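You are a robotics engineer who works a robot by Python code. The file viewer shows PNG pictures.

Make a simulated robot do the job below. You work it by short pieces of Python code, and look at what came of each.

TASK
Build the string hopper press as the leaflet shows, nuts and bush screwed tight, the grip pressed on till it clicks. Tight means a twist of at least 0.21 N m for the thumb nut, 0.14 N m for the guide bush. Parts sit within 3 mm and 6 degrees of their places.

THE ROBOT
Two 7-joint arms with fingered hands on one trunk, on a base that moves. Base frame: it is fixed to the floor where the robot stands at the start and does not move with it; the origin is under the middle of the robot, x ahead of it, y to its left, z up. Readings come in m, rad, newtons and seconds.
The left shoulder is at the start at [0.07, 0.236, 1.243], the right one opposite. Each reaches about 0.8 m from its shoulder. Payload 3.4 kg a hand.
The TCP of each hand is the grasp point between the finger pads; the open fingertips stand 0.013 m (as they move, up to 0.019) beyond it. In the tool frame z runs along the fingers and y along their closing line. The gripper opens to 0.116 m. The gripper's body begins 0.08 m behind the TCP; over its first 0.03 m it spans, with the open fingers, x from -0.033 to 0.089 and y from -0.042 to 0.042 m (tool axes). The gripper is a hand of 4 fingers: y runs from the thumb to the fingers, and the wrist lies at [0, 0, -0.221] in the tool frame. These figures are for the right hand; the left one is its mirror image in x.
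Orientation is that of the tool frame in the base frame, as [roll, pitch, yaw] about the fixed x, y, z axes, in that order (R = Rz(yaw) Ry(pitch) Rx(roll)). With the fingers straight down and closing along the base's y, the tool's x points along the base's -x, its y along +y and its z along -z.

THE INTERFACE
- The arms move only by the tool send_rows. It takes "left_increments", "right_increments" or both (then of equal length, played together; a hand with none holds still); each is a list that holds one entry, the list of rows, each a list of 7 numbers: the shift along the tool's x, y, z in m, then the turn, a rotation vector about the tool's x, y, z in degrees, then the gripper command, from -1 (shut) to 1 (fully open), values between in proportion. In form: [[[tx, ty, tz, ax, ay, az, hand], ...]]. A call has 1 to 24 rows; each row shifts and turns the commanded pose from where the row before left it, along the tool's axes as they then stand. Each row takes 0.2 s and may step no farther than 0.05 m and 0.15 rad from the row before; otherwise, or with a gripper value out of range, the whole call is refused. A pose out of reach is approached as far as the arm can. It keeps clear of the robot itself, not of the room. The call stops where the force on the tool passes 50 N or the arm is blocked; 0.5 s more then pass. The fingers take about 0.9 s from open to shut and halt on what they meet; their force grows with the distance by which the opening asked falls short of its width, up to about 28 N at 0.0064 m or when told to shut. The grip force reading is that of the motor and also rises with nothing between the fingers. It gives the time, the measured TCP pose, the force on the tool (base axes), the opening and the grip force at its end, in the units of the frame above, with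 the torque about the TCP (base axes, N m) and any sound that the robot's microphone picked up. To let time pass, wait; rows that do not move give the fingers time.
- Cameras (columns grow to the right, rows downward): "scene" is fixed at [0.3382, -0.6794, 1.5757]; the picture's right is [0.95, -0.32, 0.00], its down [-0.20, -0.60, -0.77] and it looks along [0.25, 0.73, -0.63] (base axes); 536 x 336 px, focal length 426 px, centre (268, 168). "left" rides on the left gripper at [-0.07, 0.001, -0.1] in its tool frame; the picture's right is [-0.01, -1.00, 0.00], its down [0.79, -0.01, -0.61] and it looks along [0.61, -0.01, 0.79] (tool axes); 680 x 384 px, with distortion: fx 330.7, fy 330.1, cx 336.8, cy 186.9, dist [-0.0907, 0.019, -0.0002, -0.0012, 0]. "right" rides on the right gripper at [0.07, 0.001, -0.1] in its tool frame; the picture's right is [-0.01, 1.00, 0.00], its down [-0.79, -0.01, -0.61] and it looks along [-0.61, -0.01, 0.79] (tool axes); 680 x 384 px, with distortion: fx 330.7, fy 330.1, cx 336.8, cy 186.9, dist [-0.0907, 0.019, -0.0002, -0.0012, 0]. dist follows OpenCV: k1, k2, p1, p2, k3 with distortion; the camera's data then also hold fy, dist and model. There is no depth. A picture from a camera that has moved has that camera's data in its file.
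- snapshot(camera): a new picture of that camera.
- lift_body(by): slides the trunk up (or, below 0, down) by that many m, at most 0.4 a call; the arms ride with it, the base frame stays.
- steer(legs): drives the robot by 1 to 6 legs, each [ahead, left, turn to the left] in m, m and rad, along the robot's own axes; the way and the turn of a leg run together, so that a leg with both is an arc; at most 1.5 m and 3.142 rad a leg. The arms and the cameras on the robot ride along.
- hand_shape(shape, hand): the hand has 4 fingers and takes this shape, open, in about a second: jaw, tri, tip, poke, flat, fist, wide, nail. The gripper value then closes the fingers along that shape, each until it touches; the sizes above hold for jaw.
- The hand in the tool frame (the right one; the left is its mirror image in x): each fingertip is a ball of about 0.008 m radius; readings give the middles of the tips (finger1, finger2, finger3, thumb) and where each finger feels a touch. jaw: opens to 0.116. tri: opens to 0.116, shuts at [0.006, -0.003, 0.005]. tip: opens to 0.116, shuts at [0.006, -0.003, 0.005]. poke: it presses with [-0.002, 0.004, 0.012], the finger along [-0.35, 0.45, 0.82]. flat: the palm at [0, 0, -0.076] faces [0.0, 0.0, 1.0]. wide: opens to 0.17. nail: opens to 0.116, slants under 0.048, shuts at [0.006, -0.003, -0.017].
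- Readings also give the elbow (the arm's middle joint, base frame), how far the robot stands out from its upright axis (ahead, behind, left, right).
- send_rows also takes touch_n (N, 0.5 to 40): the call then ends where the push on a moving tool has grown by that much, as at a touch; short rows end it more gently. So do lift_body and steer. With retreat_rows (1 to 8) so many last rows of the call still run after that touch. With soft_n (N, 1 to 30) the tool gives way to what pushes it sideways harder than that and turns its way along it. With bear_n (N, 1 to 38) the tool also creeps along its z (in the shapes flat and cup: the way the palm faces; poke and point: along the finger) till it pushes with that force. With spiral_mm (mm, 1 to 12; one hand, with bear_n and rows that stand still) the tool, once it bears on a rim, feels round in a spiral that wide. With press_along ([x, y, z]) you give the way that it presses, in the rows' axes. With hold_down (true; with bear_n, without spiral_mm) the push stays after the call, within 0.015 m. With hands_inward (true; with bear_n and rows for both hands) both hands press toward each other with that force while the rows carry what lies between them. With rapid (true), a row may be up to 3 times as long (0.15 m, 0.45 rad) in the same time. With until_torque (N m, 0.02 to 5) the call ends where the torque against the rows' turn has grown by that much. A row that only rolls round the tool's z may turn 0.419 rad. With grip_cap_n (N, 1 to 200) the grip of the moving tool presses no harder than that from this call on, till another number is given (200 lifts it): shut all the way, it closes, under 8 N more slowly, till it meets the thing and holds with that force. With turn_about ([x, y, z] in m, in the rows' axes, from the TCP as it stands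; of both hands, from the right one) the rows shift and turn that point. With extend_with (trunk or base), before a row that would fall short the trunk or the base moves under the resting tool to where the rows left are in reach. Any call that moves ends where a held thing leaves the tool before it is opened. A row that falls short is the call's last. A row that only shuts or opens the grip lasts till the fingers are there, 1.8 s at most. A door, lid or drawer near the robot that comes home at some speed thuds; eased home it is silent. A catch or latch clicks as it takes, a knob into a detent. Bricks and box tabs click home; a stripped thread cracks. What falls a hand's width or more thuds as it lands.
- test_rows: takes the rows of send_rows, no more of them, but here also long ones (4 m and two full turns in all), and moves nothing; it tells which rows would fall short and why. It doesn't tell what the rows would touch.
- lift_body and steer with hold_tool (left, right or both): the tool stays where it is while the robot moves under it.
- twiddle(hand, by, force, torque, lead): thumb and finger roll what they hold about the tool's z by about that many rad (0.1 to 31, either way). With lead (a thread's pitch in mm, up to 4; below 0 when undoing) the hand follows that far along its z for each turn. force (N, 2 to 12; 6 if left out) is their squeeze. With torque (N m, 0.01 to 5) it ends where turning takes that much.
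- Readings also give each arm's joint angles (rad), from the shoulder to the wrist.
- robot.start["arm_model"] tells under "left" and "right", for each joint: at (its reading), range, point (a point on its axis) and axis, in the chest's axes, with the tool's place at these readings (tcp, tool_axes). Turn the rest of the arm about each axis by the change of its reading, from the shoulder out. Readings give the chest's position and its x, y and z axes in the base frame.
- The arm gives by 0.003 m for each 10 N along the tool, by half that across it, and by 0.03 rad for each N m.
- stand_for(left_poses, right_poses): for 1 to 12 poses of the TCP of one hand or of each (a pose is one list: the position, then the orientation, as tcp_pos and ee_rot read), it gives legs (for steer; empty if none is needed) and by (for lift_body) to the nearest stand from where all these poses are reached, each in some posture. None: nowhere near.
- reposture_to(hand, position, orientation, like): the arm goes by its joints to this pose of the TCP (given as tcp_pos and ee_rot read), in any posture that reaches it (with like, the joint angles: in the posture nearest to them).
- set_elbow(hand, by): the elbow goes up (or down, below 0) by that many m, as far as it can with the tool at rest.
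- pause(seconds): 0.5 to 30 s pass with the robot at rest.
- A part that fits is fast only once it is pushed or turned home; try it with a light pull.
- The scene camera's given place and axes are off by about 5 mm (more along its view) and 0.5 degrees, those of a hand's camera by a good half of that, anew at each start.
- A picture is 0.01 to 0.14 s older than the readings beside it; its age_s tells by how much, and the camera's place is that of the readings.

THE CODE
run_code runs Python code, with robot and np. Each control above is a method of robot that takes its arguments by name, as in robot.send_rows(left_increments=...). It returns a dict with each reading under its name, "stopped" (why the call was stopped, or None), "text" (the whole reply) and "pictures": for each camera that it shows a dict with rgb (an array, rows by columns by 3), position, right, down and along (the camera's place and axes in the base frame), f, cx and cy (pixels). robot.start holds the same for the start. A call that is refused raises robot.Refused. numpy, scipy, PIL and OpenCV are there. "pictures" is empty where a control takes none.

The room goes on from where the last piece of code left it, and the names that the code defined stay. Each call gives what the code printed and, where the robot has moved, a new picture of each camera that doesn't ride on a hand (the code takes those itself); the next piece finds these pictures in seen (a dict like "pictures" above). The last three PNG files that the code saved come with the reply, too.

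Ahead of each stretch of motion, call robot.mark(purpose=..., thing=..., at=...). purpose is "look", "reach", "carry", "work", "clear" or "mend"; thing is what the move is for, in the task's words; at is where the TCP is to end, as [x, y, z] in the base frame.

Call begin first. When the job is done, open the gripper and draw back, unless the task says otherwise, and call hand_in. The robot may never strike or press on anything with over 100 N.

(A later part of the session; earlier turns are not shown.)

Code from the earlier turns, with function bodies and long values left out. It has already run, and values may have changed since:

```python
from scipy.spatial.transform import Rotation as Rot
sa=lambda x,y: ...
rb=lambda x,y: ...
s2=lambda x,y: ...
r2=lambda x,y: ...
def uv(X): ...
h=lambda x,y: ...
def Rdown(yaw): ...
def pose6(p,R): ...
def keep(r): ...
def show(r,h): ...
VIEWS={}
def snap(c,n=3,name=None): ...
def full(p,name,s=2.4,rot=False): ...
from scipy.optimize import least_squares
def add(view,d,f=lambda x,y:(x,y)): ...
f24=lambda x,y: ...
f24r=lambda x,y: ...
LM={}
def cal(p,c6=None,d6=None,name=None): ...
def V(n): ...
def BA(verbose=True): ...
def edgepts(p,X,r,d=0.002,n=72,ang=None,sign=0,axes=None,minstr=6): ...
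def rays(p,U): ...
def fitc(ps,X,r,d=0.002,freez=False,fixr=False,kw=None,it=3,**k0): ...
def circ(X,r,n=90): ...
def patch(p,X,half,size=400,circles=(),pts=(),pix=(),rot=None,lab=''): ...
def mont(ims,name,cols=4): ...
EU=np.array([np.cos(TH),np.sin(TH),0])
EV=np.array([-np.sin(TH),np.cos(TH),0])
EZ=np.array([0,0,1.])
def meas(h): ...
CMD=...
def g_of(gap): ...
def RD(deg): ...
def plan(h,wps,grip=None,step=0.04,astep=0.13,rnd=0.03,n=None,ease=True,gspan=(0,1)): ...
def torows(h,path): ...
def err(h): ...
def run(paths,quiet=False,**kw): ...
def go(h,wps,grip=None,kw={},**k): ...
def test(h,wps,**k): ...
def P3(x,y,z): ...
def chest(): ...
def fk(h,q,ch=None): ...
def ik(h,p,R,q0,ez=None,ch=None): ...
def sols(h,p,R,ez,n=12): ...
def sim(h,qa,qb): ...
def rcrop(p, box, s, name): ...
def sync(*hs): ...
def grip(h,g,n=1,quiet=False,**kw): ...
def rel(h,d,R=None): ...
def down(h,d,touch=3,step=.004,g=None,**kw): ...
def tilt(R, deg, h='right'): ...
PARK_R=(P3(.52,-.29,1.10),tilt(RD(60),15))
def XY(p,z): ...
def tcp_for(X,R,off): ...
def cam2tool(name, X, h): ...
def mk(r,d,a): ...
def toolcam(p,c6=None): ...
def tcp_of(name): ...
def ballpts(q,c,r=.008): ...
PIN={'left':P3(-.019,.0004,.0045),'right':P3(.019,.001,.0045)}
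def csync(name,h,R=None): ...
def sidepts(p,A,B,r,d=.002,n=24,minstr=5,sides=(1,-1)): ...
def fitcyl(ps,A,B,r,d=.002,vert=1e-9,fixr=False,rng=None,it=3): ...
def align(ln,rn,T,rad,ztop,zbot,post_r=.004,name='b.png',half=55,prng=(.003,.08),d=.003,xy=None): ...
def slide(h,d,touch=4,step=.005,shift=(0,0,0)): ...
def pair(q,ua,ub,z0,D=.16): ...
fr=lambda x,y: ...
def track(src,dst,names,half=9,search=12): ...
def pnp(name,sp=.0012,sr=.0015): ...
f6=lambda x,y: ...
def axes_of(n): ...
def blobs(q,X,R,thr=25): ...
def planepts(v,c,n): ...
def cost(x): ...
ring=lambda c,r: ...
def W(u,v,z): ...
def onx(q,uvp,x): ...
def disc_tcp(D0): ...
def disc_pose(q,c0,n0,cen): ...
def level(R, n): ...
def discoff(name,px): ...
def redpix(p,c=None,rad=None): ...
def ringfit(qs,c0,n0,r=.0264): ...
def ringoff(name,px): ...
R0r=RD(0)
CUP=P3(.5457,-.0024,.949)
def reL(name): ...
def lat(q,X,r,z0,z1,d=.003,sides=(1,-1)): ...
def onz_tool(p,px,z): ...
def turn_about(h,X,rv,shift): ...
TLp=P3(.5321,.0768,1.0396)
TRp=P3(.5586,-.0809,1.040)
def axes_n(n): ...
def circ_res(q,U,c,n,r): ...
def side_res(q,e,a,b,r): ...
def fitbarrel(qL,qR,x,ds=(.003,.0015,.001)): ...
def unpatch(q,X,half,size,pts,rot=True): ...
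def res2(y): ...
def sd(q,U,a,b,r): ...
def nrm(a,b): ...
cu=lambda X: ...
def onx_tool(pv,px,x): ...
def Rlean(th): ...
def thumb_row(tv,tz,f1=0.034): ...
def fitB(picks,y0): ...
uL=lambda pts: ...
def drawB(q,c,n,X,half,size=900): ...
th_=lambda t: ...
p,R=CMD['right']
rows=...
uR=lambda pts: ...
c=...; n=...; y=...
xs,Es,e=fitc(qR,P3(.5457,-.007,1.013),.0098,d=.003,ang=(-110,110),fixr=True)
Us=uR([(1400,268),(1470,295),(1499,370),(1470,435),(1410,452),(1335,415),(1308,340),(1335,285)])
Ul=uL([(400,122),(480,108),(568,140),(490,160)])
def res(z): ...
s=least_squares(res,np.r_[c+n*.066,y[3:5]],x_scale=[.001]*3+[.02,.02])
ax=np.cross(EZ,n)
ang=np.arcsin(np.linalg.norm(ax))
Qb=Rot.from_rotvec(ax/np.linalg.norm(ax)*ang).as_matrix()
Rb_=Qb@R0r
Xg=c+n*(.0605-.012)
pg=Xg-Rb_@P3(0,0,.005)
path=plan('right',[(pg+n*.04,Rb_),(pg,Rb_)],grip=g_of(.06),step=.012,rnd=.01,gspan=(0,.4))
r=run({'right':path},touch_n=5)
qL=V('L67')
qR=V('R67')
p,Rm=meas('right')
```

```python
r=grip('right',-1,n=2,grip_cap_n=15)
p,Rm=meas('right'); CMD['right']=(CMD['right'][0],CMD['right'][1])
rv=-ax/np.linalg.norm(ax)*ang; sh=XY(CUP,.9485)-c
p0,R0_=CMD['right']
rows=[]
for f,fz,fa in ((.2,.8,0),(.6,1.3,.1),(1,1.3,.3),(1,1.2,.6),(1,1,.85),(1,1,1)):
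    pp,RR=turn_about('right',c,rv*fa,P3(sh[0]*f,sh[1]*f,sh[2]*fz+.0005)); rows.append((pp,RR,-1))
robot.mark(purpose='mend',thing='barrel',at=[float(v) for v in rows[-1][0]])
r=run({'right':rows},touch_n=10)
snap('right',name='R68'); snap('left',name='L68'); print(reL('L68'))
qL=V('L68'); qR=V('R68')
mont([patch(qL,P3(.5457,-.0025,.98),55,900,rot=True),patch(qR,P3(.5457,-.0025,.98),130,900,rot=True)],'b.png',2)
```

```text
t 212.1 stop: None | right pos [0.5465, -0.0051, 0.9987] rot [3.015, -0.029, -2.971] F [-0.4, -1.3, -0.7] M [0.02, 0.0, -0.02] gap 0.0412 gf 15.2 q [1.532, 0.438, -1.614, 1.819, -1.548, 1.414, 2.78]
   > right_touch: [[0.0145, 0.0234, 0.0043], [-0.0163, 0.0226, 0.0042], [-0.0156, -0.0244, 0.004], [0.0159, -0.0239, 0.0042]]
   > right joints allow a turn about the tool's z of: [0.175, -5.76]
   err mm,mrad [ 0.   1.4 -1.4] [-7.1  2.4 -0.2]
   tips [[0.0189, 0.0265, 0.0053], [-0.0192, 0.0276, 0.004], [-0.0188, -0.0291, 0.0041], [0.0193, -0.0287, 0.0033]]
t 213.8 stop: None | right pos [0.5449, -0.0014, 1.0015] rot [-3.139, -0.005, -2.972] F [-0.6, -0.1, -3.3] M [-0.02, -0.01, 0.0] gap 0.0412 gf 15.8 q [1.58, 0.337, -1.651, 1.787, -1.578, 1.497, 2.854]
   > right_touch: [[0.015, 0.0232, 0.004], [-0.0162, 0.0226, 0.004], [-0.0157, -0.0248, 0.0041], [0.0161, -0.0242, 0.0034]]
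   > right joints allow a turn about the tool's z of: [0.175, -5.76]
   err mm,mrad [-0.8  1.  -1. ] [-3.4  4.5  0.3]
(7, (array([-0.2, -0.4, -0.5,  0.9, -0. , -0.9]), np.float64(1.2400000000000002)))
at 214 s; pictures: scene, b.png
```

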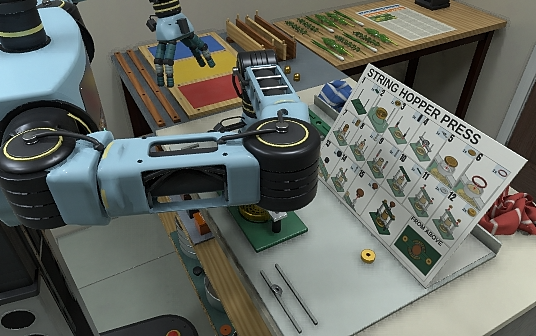

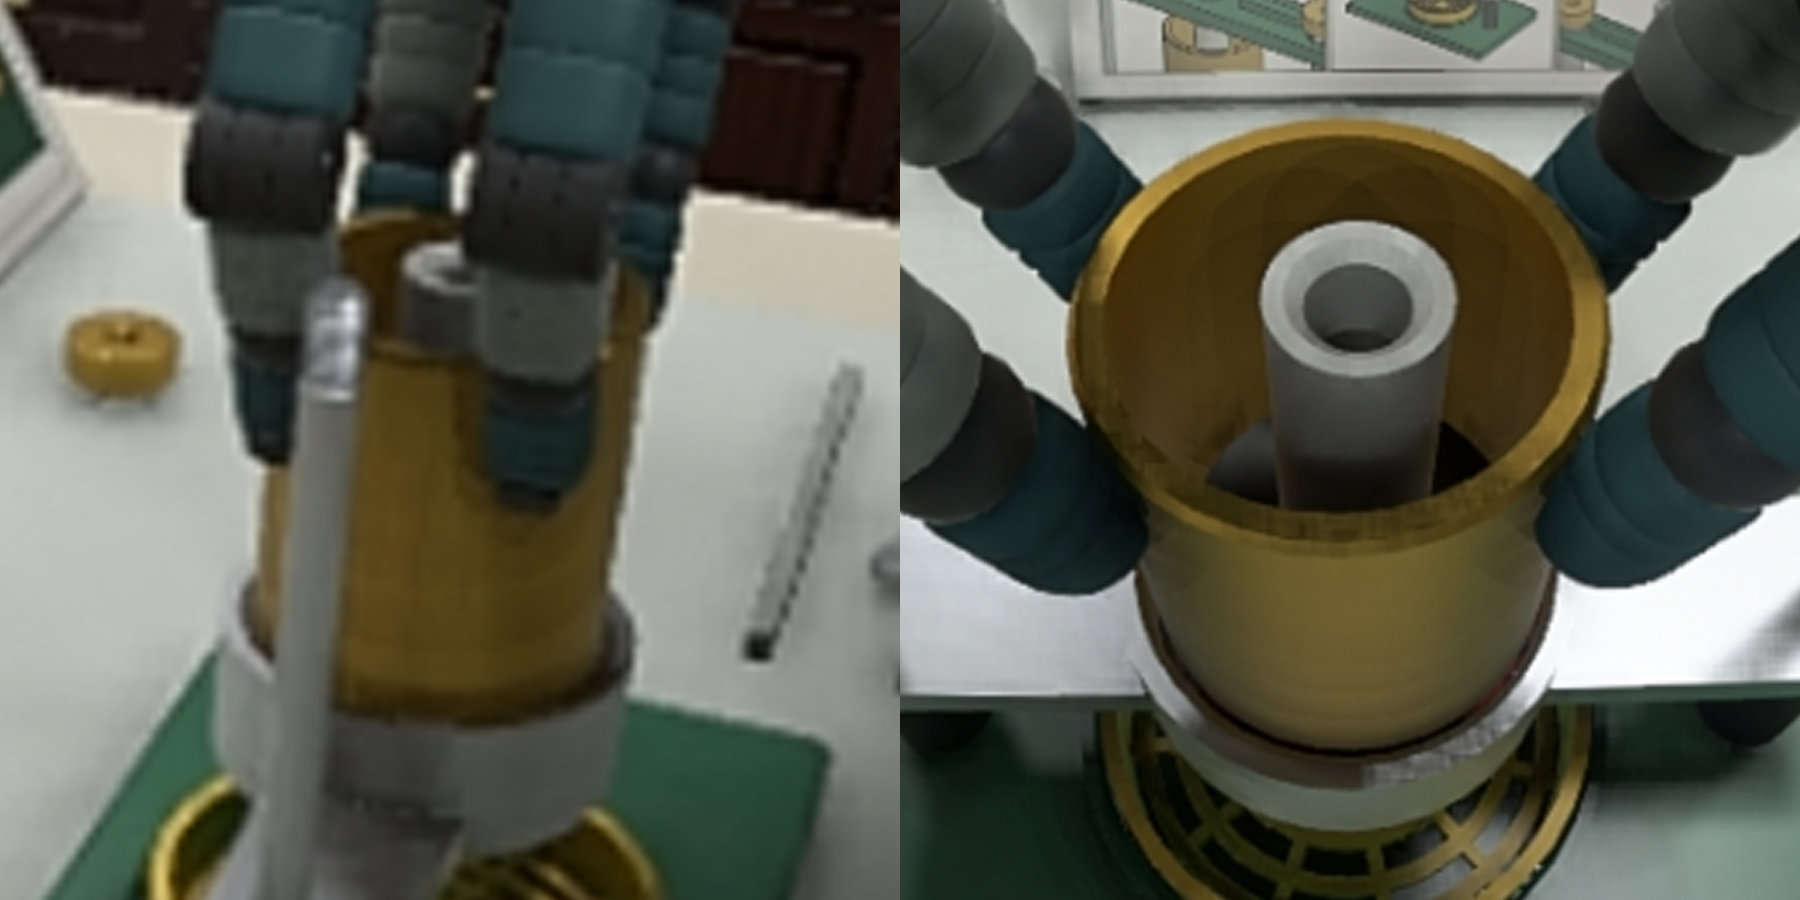

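```python
p,R=CMD['right']
robot.mark(purpose='mend',thing='barrel',at=[float(v) for v in p-EZ*.006])
r=run({'right':[(p-EZ*.0015*k,R,-1) for k in range(1,7)]},touch_n=6)
CMD['right']=(CMD['right'][0],R0r)
snap('right',name='R69'); snap('left',name='L69'); print(reL('L69'))
qL=V('L69'); qR=V('R69')
mont([patch(qL,P3(.5457,-.0025,.98),55,900,rot=True,circles=[np.r_[CUP[:2],1.0045,.0283]]),patch(qR,P3(.5457,-.0025,.98),130,900,rot=True,circles=[np.r_[CUP[:2],1.0045,.0283]])],'b.png',2)
```

```text
t 215.3 stop: None | right pos [0.5457, -0.0018, 0.9955] rot [-3.141, -0.003, -2.973] F [-0.1, -0.8, 5.3] M [0.08, 0.0, -0.01] gap 0.0418 gf 15.3 q [1.571, 0.34, -1.658, 1.785, -1.59, 1.485, 2.85]
   > right_touch: [[0.0153, 0.0223, 0.0044], [-0.0164, 0.0236, 0.0036], [-0.0147, -0.0248, 0.0037], [0.0167, -0.0238, 0.0031]]
   > right joints allow a turn about the tool's z of: [0.175, -5.76]
   err mm,mrad [0.  0.6 2. ] [-1.1  2.9 -0.7]
(7, (array([-0.3, -0.4, -0.5,  0.8,  0.1, -0.8]), np.float64(0.7200000000000001)))
at 215 s; pictures: scene, b.png
```

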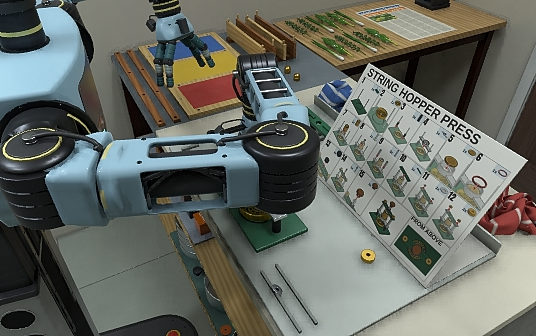

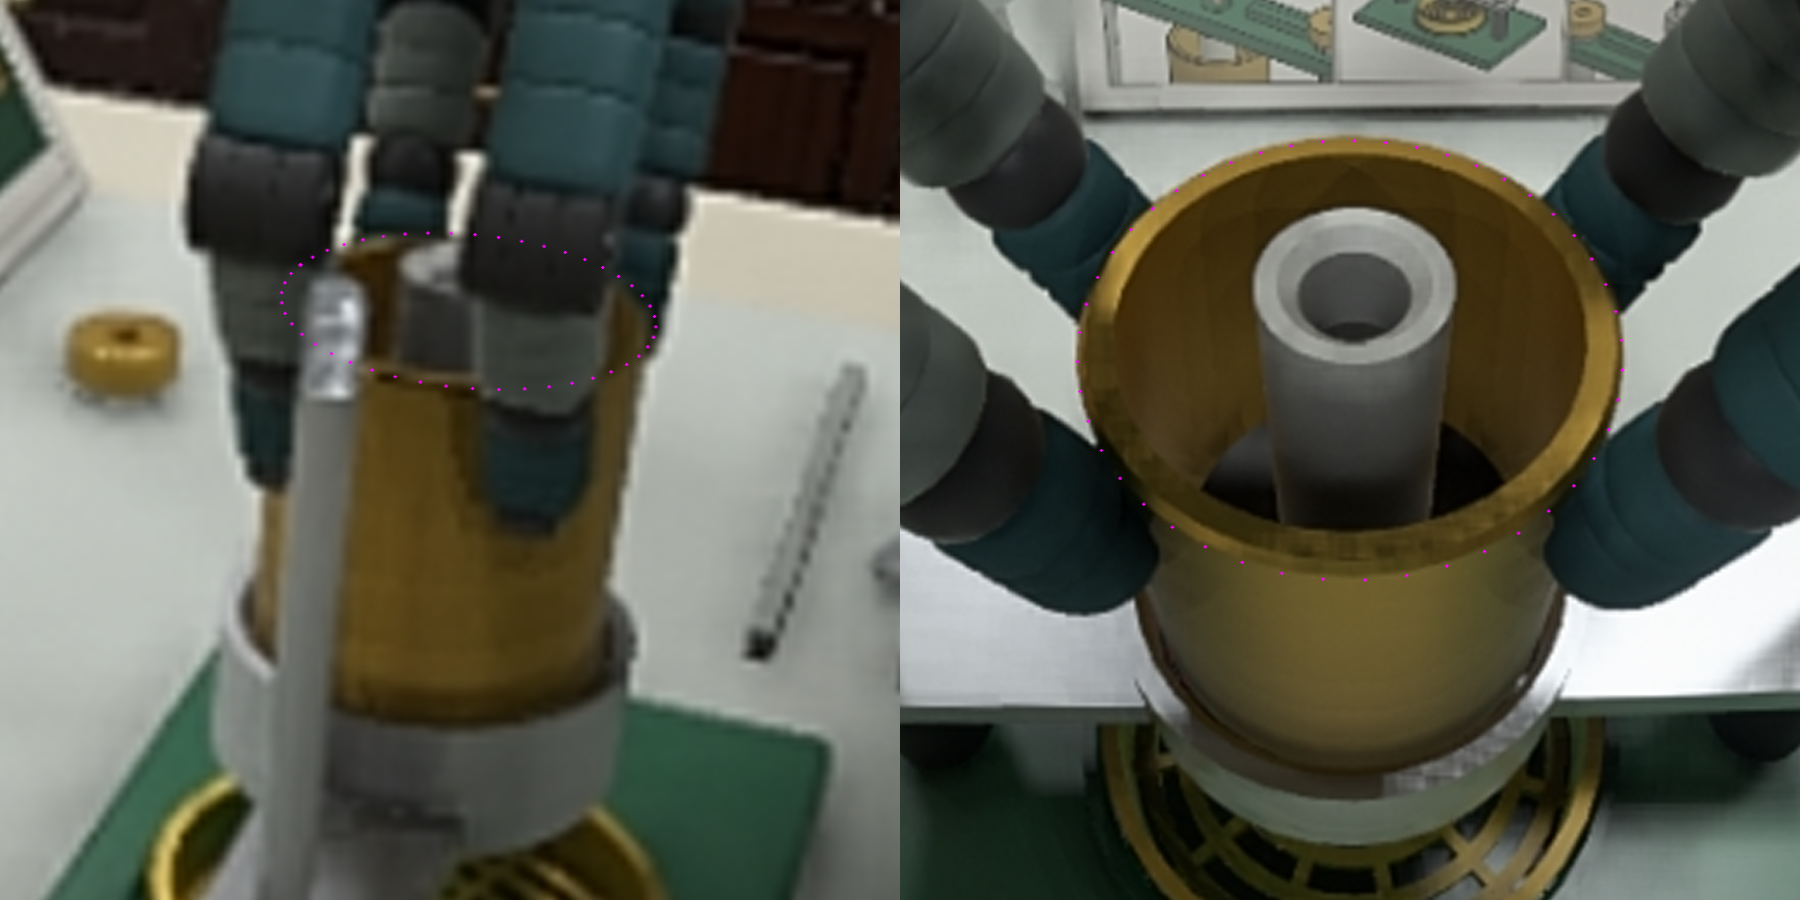

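```python
p,R=CMD['right']; p=XY(p,.9955)
pe=tcp_for(XY(CUP,1.0225),R0r,PIN['right'])
robot.mark(purpose='mend',thing='piston',at=[float(v) for v in pe])
rows=[(p,R0r,g_of(.06)),(p+EZ*.002,R0r,g_of(.06)),(p+EZ*.012,R0r,g_of(.06)),(p+EZ*.025+EU*.002,R0r,g_of(.06)),(XY(pe,1.028)-EU*.007,R0r,g_of(.045)),(XY(pe,1.028)-EU*.001,R0r,g_of(.03)),(pe,R0r,g_of(.021)),(pe,R0r,g_of(.021))]
r=run({'right':rows}); print(r['right_fingertips'])
snap('right',name='R70'); snap('left',name='L70'); print(reL('L70'))
qL=V('L70'); qR=V('R70')
xs,Es,e=fitc(qR,XY(CUP,1.0107),.0098,d=.002,fixr=True,ang=(100,280)); print('stem',cu(xs[:3]),e,'tool',cam2tool('R70',xs[:3],'right'))
xb,Eb,e=fitc(qR,XY(CUP,1.0045),.0282,d=.002,fixr=True,ang=(-40,60)); print('barrel',cu(xb[:3]),e,'tool',cam2tool('R70',xb[:3],'right'))
mont([patch(qL,P3(.5457,-.0025,.99),45,900,rot=True,circles=[np.r_[CUP[:2],1.0045,.0283],np.r_[CUP[:2],1.0107,.0098]]),patch(qR,P3(.5457,-.0025,1.0),110,900,rot=True,pix=np.vstack([Es[0],Eb[0]]))],'b.png',2)
```

```text
t 217.5 stop: None | right pos [0.5648, 0.0009, 1.0278] rot [-3.137, -0.002, -2.973] F [-0.7, -0.3, -0.6] M [0.01, 0.02, -0.02] gap 0.0232 gf 0.6 q [1.614, 0.316, -1.609, 1.705, -1.532, 1.543, 2.791]
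   > right joints allow a turn about the tool's z of: [0.175, -5.76]
   err mm,mrad [0.2 0.9 0.8] [-4.9  1.2 -0.7]
[[0.0188, 0.018, 0.003], [-0.0185, 0.0174, 0.0038], [-0.0188, -0.0174, 0.0035], [0.0179, -0.0188, 0.0049]]
(7, (array([-0.4, -0.3, -0.3,  0.8,  0.2, -1. ]), np.float64(0.8800000000000001)))
stem [-0.0004 -0.0002  1.0107] 0.18325566335789928 tool [0.0203 0.0002 0.0154]
barrel [-0.0008  0.      1.0045] 0.09457740680795197 tool [0.0207 0.0004 0.0216]
at 218 s; pictures: scene, b.png
```

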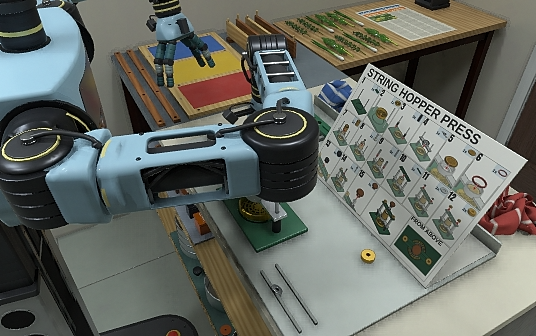

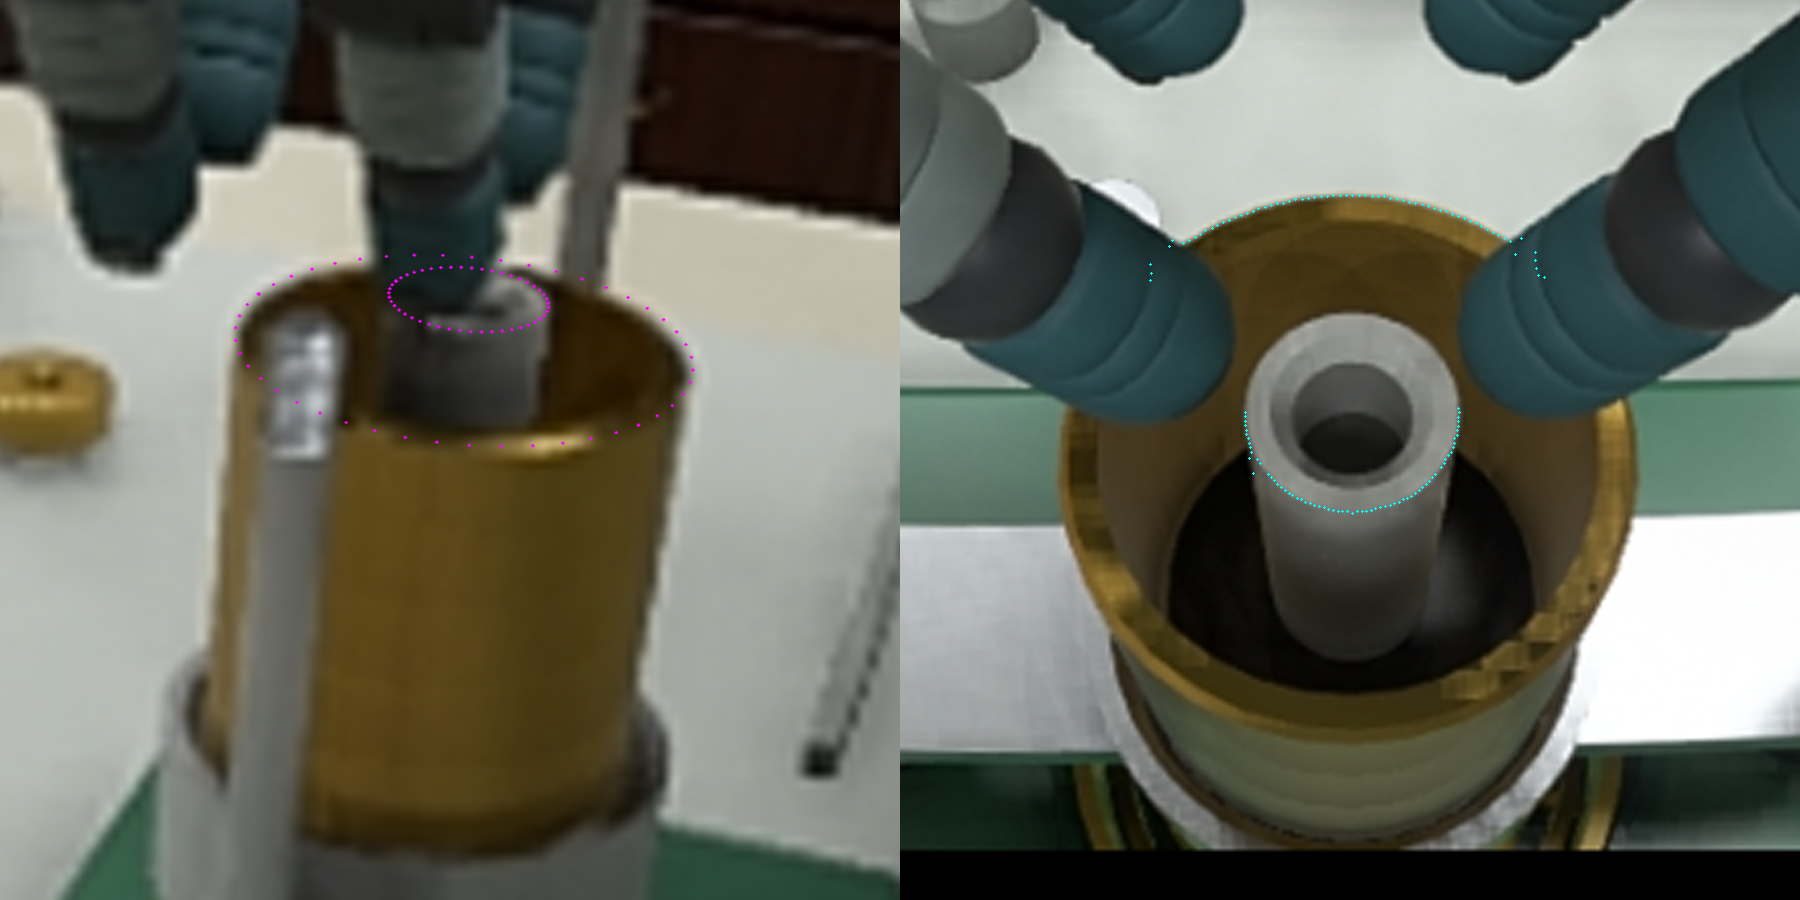

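```python
p,R=CMD['right']; p=p-EU*.001
robot.mark(purpose='mend',thing='piston',at=[float(v) for v in p-EZ*.013])
r=run({'right':[(p-EZ*d,R,g_of(gp)) for d,gp in ((.003,.021),(.007,.021),(.0105,.021),(.0125,.017),(.013,.013))]},touch_n=3,grip_cap_n=8)
r=grip('right',-1,n=2,grip_cap_n=8)
p,R=CMD['right']
r=run({'right':[(p+EZ*d,R0r,-1) for d in (.002,.006,.012,.018,.021)]},touch_n=4)
snap('right',name='R71'); snap('left',name='L71'); print(reL('L71'))
qL=V('L71'); qR=V('R71')
mont([patch(qL,P3(.5457,-.0025,.99),45,900,rot=True,circles=[np.r_[CUP[:2],1.0045,.0283]]),patch(qR,P3(.5457,-.0025,1.0),110,900,rot=True)],'b.png',2)
```

```text
t 219.5 stop: stopped in row 5 (right hand): the force on the tool changed by as much as was asked; the commanded pose now lies on the row's line, as far along as the tool got | right pos [0.5648, 0.0009, 1.016] rot [-3.137, -0.004, -2.975] F [-0.3, -0.1, 3.2] M [0.02, 0.07, -0.05] gap 0.0169 gf 5.3 q [1.597, 0.318, -1.623, 1.705, -1.55, 1.525, 2.793]
   > right_touch: [[0.0191, 0.0105, 0.0067], -, -, [0.0182, -0.0099, 0.0078]]
   > right joints allow a turn about the tool's z of: [0.175, -5.76]
   > stopped in row 5 (right hand): the force on the tool changed by as much as was asked; the commanded pose now lies on the row's line, as far along as the tool got
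   err mm,mrad [1.2 1.  2. ] [-5.2  3.2 -2.7]
t 220.1 stop: None | right pos [0.5646, 0.0012, 1.0161] rot [-3.137, -0.002, -2.975] F [-0.3, -0.6, 2.0] M [-0.05, 0.07, 0.03] gap 0.0168 gf 4.9 q [1.597, 0.316, -1.623, 1.707, -1.55, 1.525, 2.794]
   > right_touch: [[0.0191, 0.0095, 0.0065], -, -, [0.0174, -0.0094, 0.0068]]
   > right joints allow a turn about the tool's z of: [0.175, -5.76]
   err mm,mrad [-0.2  0.3  0.1] [ 0.3 -2.  -0. ]
   tips [[0.0193, 0.0144, 0.0036], [-0.0191, 0.0094, 0.0021], [-0.0192, -0.0089, 0.0023], [0.0185, -0.0152, 0.0038]]
t 221.3 stop: stopped in row 4 (right hand): the held thing left the tool; the commanded pose is now the measured one | right pos [0.5632, 0.0027, 1.0231] rot [-3.137, -0.002, -2.973] F [0.7, 0.6, 1.6] M [-0.02, 0.01, -0.01] gap 0.0021 gf 0.1 q [1.607, 0.316, -1.614, 1.71, -1.541, 1.538, 2.798]
   > right_touch: [-, -, -, [0.0178, -0.0106, 0.0148]]
   > right joints allow a turn about the tool's z of: [0.175, -5.76]
   > stopped in row 4 (right hand): the held thing left the tool; the commanded pose is now the measured one
   err mm,mrad [ -1.6   1.8 -13.9] [-4.9  1.2 -0.7]
(7, (array([-0.4, -0.3, -0.3,  0.9,  0.2, -1.1]), np.float64(0.8800000000000001)))
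at 221 s; pictures: scene, b.png
```

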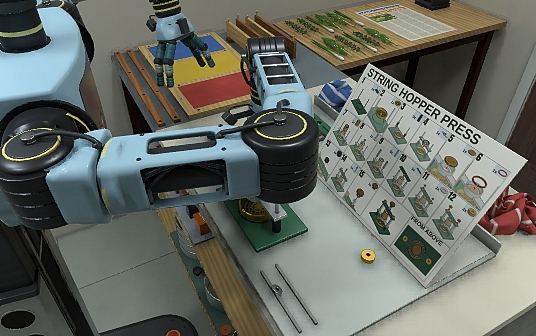

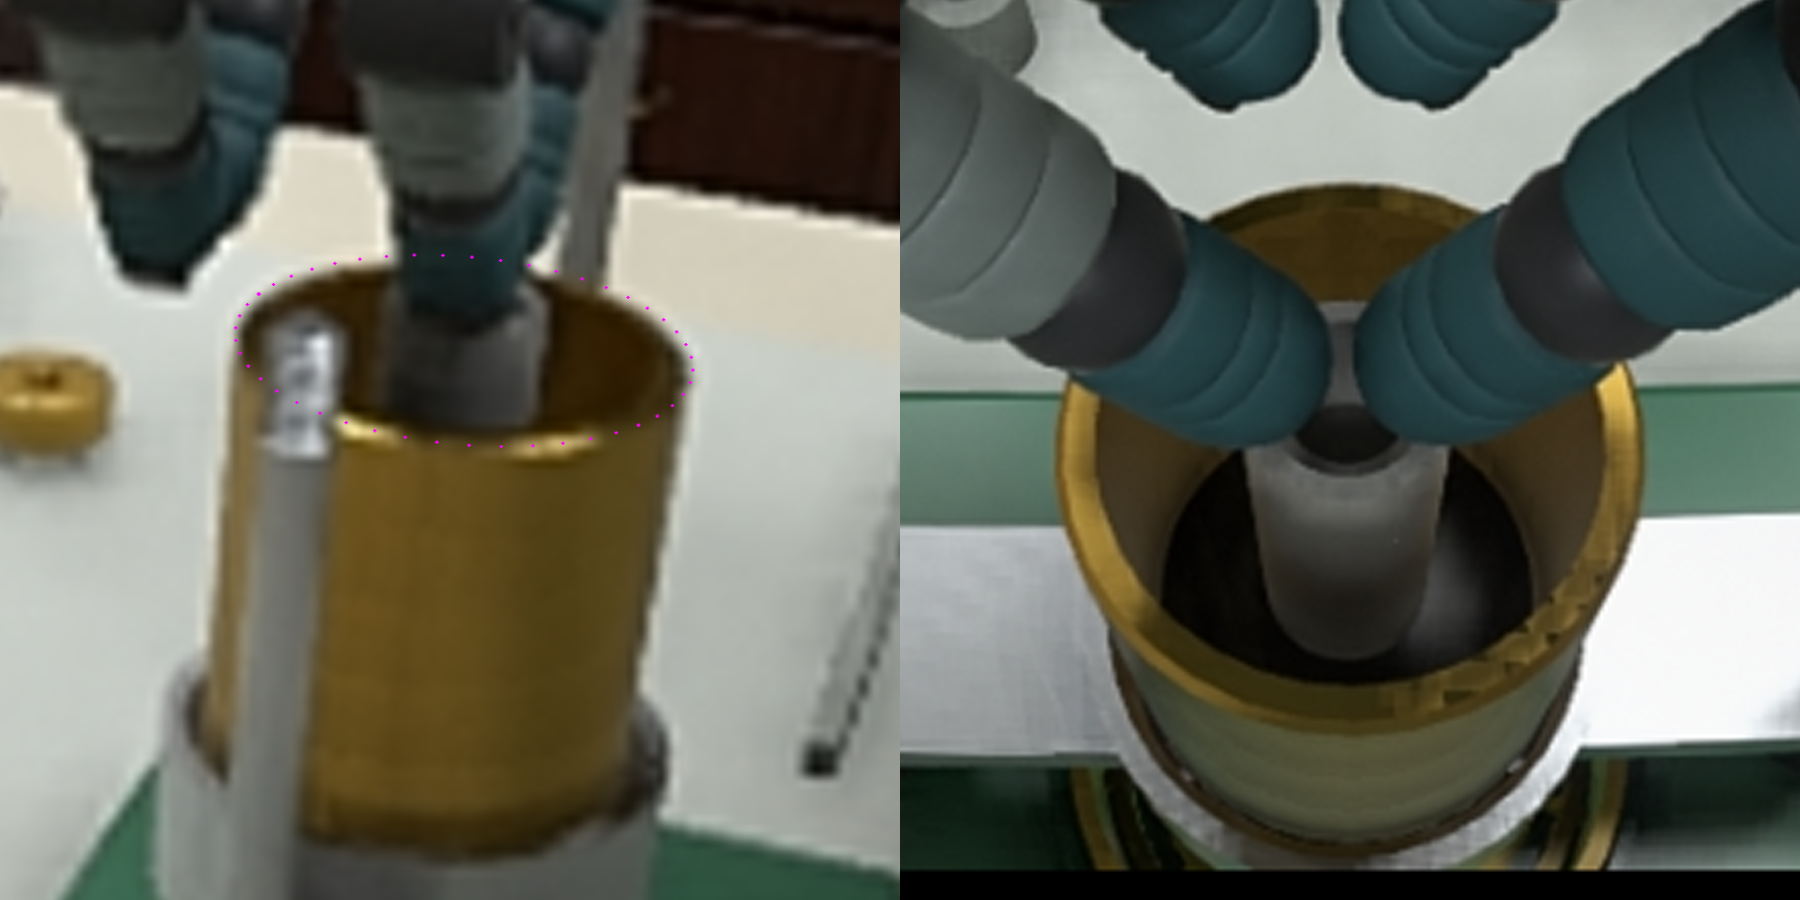

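```python
pe=tcp_for(XY(CUP,1.0225),R0r,PIN['right'])-EU*.0007
robot.mark(purpose='mend',thing='piston',at=[float(v) for v in XY(pe,1.011)])
r=run({'right':[(XY(pe,1.026),R0r,g_of(.02)),(XY(pe,1.025),R0r,g_of(.02))]},quiet=True)
r=run({'right':[(XY(pe,z),R0r,g_of(.02)) for z in (1.021,1.017,1.014,1.012,1.0105,1.009)]},touch_n=4)
print(r['right_fingertips'])
snap('right',name='R72')
mont([patch(V('R72'),P3(.5457,-.0025,1.0),110,700,rot=True)],'b.png',1)
```

```text
t 223.7 stop: None | right pos [0.5637, -0.0014, 1.0094] rot [3.139, 0.0, -2.971] F [-0.4, 1.0, 3.9] M [0.01, 0.06, -0.04] gap 0.0199 gf 0.0 q [1.585, 0.33, -1.63, 1.717, -1.566, 1.51, 2.791]
   > right_touch: [[0.0174, 0.0203, 0.0062], -, -, [0.0189, -0.0211, 0.0067]]
   > right joints allow a turn about the tool's z of: [0.175, -5.76]
   err mm,mrad [-0.2 -1.3  0.4] [2.6 0.4 1.3]
[[0.019, 0.0178, 0.0055], [-0.0195, 0.018, 0.0047], [-0.0186, -0.018, 0.0044], [0.0185, -0.0169, 0.0037]]
at 224 s; pictures: scene, b.png
```

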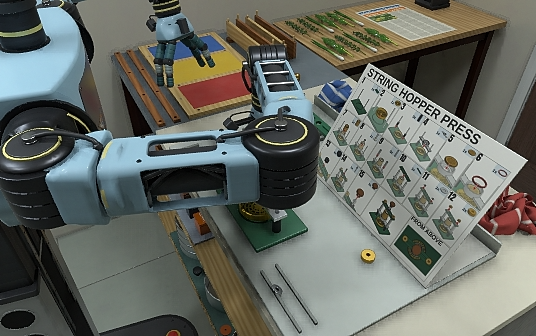

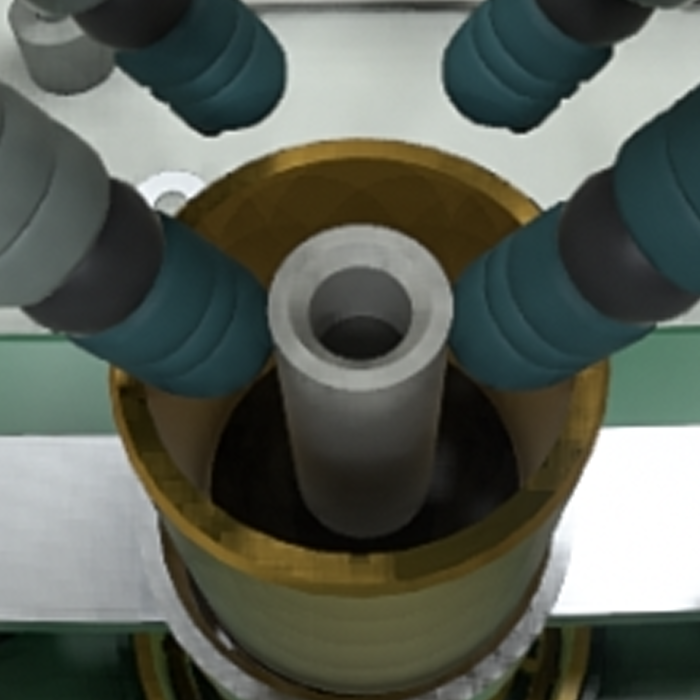

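```python
p,R=CMD['right']
r=grip('right',-1,n=4,grip_cap_n=9)
robot.mark(purpose='mend',thing='piston',at=[float(v) for v in p+EZ*.022])
r=run({'right':[(p+EZ*d,R0r,-1) for d in (.002,.006,.012,.018,.022)]})
snap('right',name='R73'); snap('left',name='L73'); print(reL('L73'))
qL=V('L73'); qR=V('R73')
mont([patch(qL,P3(.5457,-.0025,.99),45,900,rot=True,circles=[np.r_[CUP[:2],1.0045,.0283]]),patch(qR,P3(.5457,-.0025,1.0),110,900,rot=True)],'b.png',2)
```

```text
t 225.2 stop: None | right pos [0.5642, -0.0014, 1.0088] rot [3.139, 0.0, -2.971] F [0.9, 0.3, 1.7] M [-0.02, 0.0, 0.0] gap 0.0118 gf 8.9 q [1.583, 0.332, -1.632, 1.717, -1.567, 1.51, 2.791]
   > right_touch: [[0.0182, 0.01, 0.0042], -, -, [0.018, -0.0081, 0.0037]]
   > right joints allow a turn about the tool's z of: [0.175, -5.76]
   err mm,mrad [ 0.3 -1.3 -0.2] [2.6 0.4 1.3]
   tips [[0.0196, 0.0157, 0.0044], [-0.0187, 0.0055, 0.0039], [-0.0185, -0.0051, 0.0042], [0.0184, -0.0156, 0.0034]]
t 226.6 stop: None | right pos [0.5636, -0.0015, 1.0308] rot [3.139, 0.0, -2.971] F [0.7, 0.0, -0.7] M [0.0, 0.01, -0.02] gap 0.0119 gf 8.6 q [1.614, 0.333, -1.6, 1.723, -1.532, 1.545, 2.793]
   > right_touch: [[0.0186, 0.0104, 0.0039], -, -, [0.0179, -0.0097, 0.0048]]
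   > right joints allow a turn about the tool's z of: [0.175, -5.76]
   err mm,mrad [-0.3 -1.4 -0.2] [2.6 0.4 1.3]
(7, (array([-0.5, -0.3, -0.1,  0.7,  0.3, -0.9]), np.float64(0.9199999999999999)))
at 227 s; pictures: scene, b.png
```

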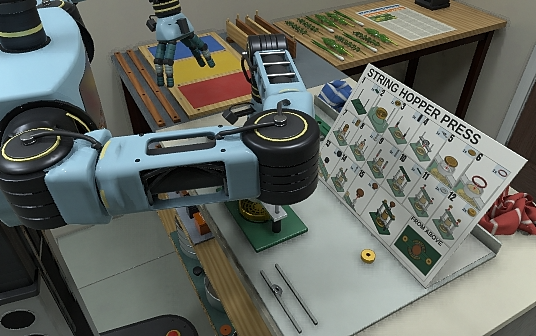

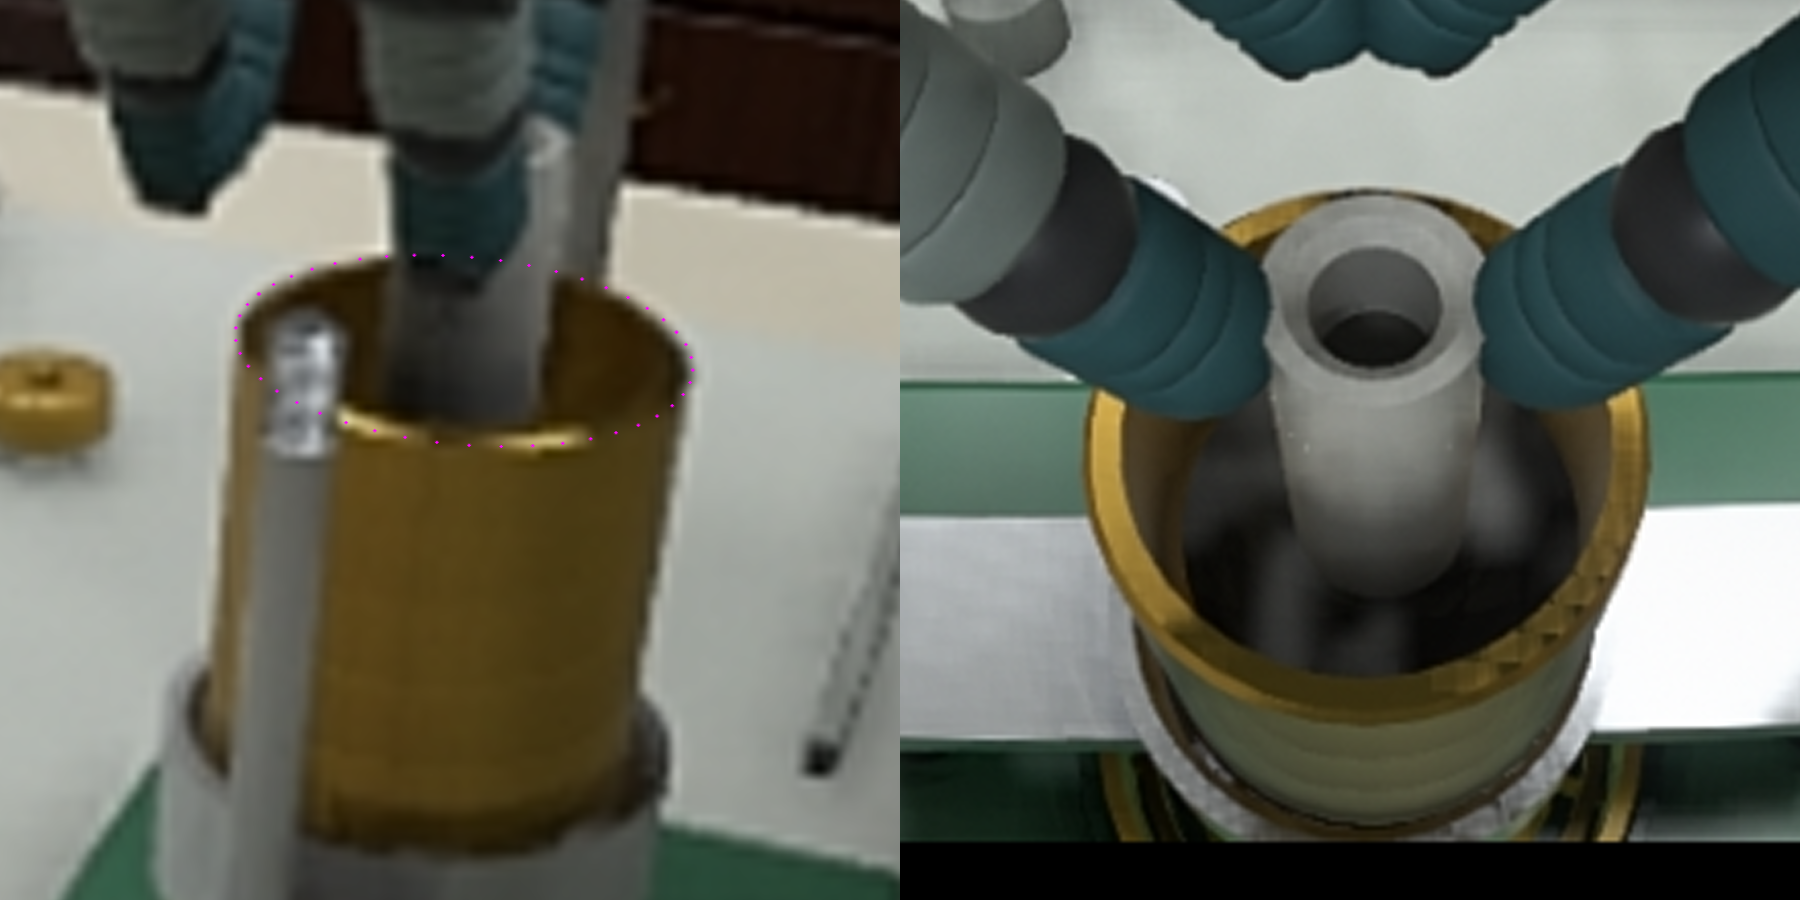

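```python
p,R=CMD['right']; p=p+EV*.001
robot.mark(purpose='mend',thing='piston',at=[float(v) for v in XY(p,1.02)])
r=run({'right':[(XY(p,z),R0r,-1) for z in (1.027,1.023,1.0205,1.02)]+[(XY(p,1.02),R0r,g_of(.024))]*2},quiet=True)
robot.mark(purpose='clear',thing='piston',at=[float(v) for v in XY(p,1.06)])
r=run({'right':[(XY(p,z),R0r,g_of(.024)) for z in (1.024,1.035,1.05,1.06)]})
snap('right',name='R74'); snap('left',name='L74'); print(reL('L74'))
qL=V('L74'); qR=V('R74')
cs=[np.r_[CUP[:2],1.0045,.0283],np.r_[CUP[:2],1.0107,.0098]]
mont([patch(qL,P3(.5457,-.0025,.99),45,900,rot=True,circles=cs),patch(qR,P3(.5457,-.0025,1.0),90,900,rot=True,circles=cs)],'b.png',2)
```

```text
t 229.8 stop: None | right pos [0.5656, 0.0005, 1.0592] rot [3.139, 0.0, -2.971] F [0.0, 0.2, -0.3] M [0.01, -0.01, 0.0] gap 0.0252 gf 0.0 q [1.658, 0.328, -1.557, 1.712, -1.484, 1.595, 2.789]
   > right joints allow a turn about the tool's z of: [0.175, -5.76]
   err mm,mrad [ 1.9 -0.4 -0.8] [2.6 0.4 1.3]
(7, (array([-0.5, -0.3, -0.2,  0.7,  0.3, -0.9]), np.float64(0.9199999999999999)))
at 230 s; pictures: scene, b.png
```

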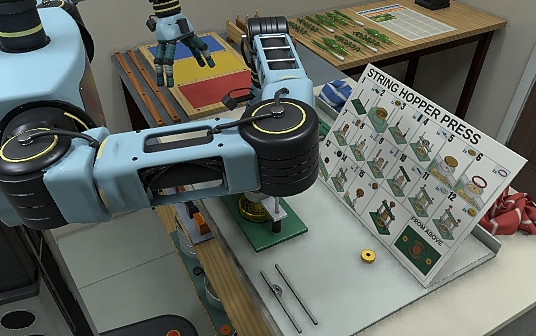

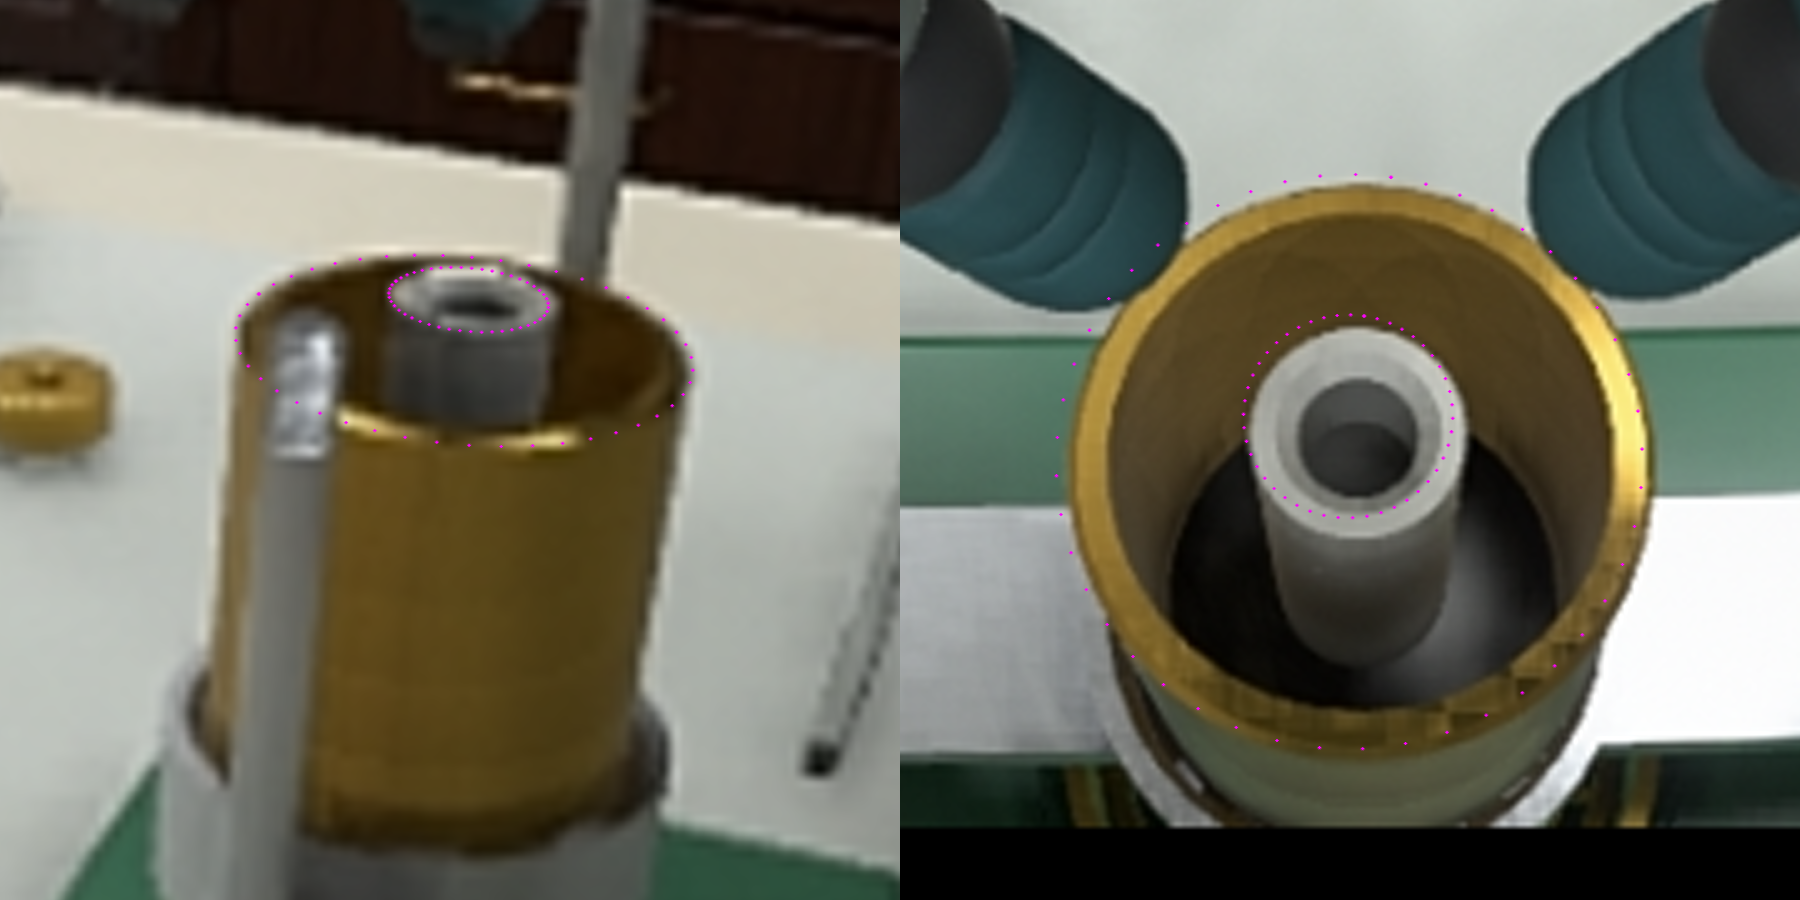

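```python
print(LM['long1'],LM['long2'],PIN)
qL=V('L74')
for k in ('long1','long2'): print(k,lat(qL,LM[k],.01,.875,.94),fitc(qL,LM[k],.0098,d=.002,fixr=True)[0::2])
Rl=RD(0); X1=LM['long1'].copy()
pre=tcp_for(X1+EZ*.03,Rl,PIN['left'])
robot.mark(purpose='reach',thing='long spacer',at=[float(v) for v in pre])
pl=plan('left',[(pre+EZ*.05,Rl),(pre,Rl)],grip=g_of(.042))
pr=plan('right',[(CMD['right'][0]+EZ*.035-EV*.02,None),PARK_R],grip=1.0,n=len(pl),gspan=(.3,1))
print(len(pl))
r=run({'left':pl,'right':pr})
snap('left',name='L75'); snap('right',name='R75')
full(VIEWS['L75'],'a.png',rot=True); full(VIEWS['R75'],'b.png',rot=True)
```

```text
[0.6119 0.2676 0.9478] [0.6302 0.1589 0.9478] {'left': array([-0.019 ,  0.0004,  0.0045]), 'right': array([0.019 , 0.0008, 0.0045])}
long1 (np.float64(0.01), np.float64(8.94), array([ 0.42,  0.91, -0.  ])) (array([0.6123, 0.2665, 0.9478, 0.0098]), 0.3962311423573335)
long2 (np.float64(0.01), np.float64(9.02), array([ 0.68,  0.74, -0.  ])) (array([0.6291, 0.1581, 0.9478, 0.0098]), 0.2949902778328193)
18
t 234.6 stop: None | left pos [0.5887, 0.2625, 0.9829] rot [3.141, 0.0, -2.975] F [0.3, 0.2, -0.5] M [0.0, 0.02, 0.01] gap 0.0406 gf 0.1 q [1.473, 1.087, -1.59, 1.911, -1.648, 1.485, -0.579]
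   > left joints allow a turn about the tool's z of: [2.269, -3.491]
   > right joints allow a turn about the tool's z of: [1.92, -4.014]
   err mm,mrad [-4.5 -1.5  0.6] [ 0.6  0.1 -2.7]
t 234.6 stop: None | right pos [0.5205, -0.2928, 1.0981] rot [3.14, 0.261, -1.932] F [0.0, 0.8, 0.0] M [-0.01, 0.02, 0.0] gap 0.1155 gf 0.2 q [1.553, 1.548, -1.33, 2.203, -1.304, 1.525, 1.037]
   > left joints allow a turn about the tool's z of: [2.269, -3.491]
   > right joints allow a turn about the tool's z of: [1.92, -4.014]
   err mm,mrad [ 0.5 -2.8 -1.9] [-0.2  1.7 -6.5]
at 235 s; pictures: scene, a.png, b.png
```

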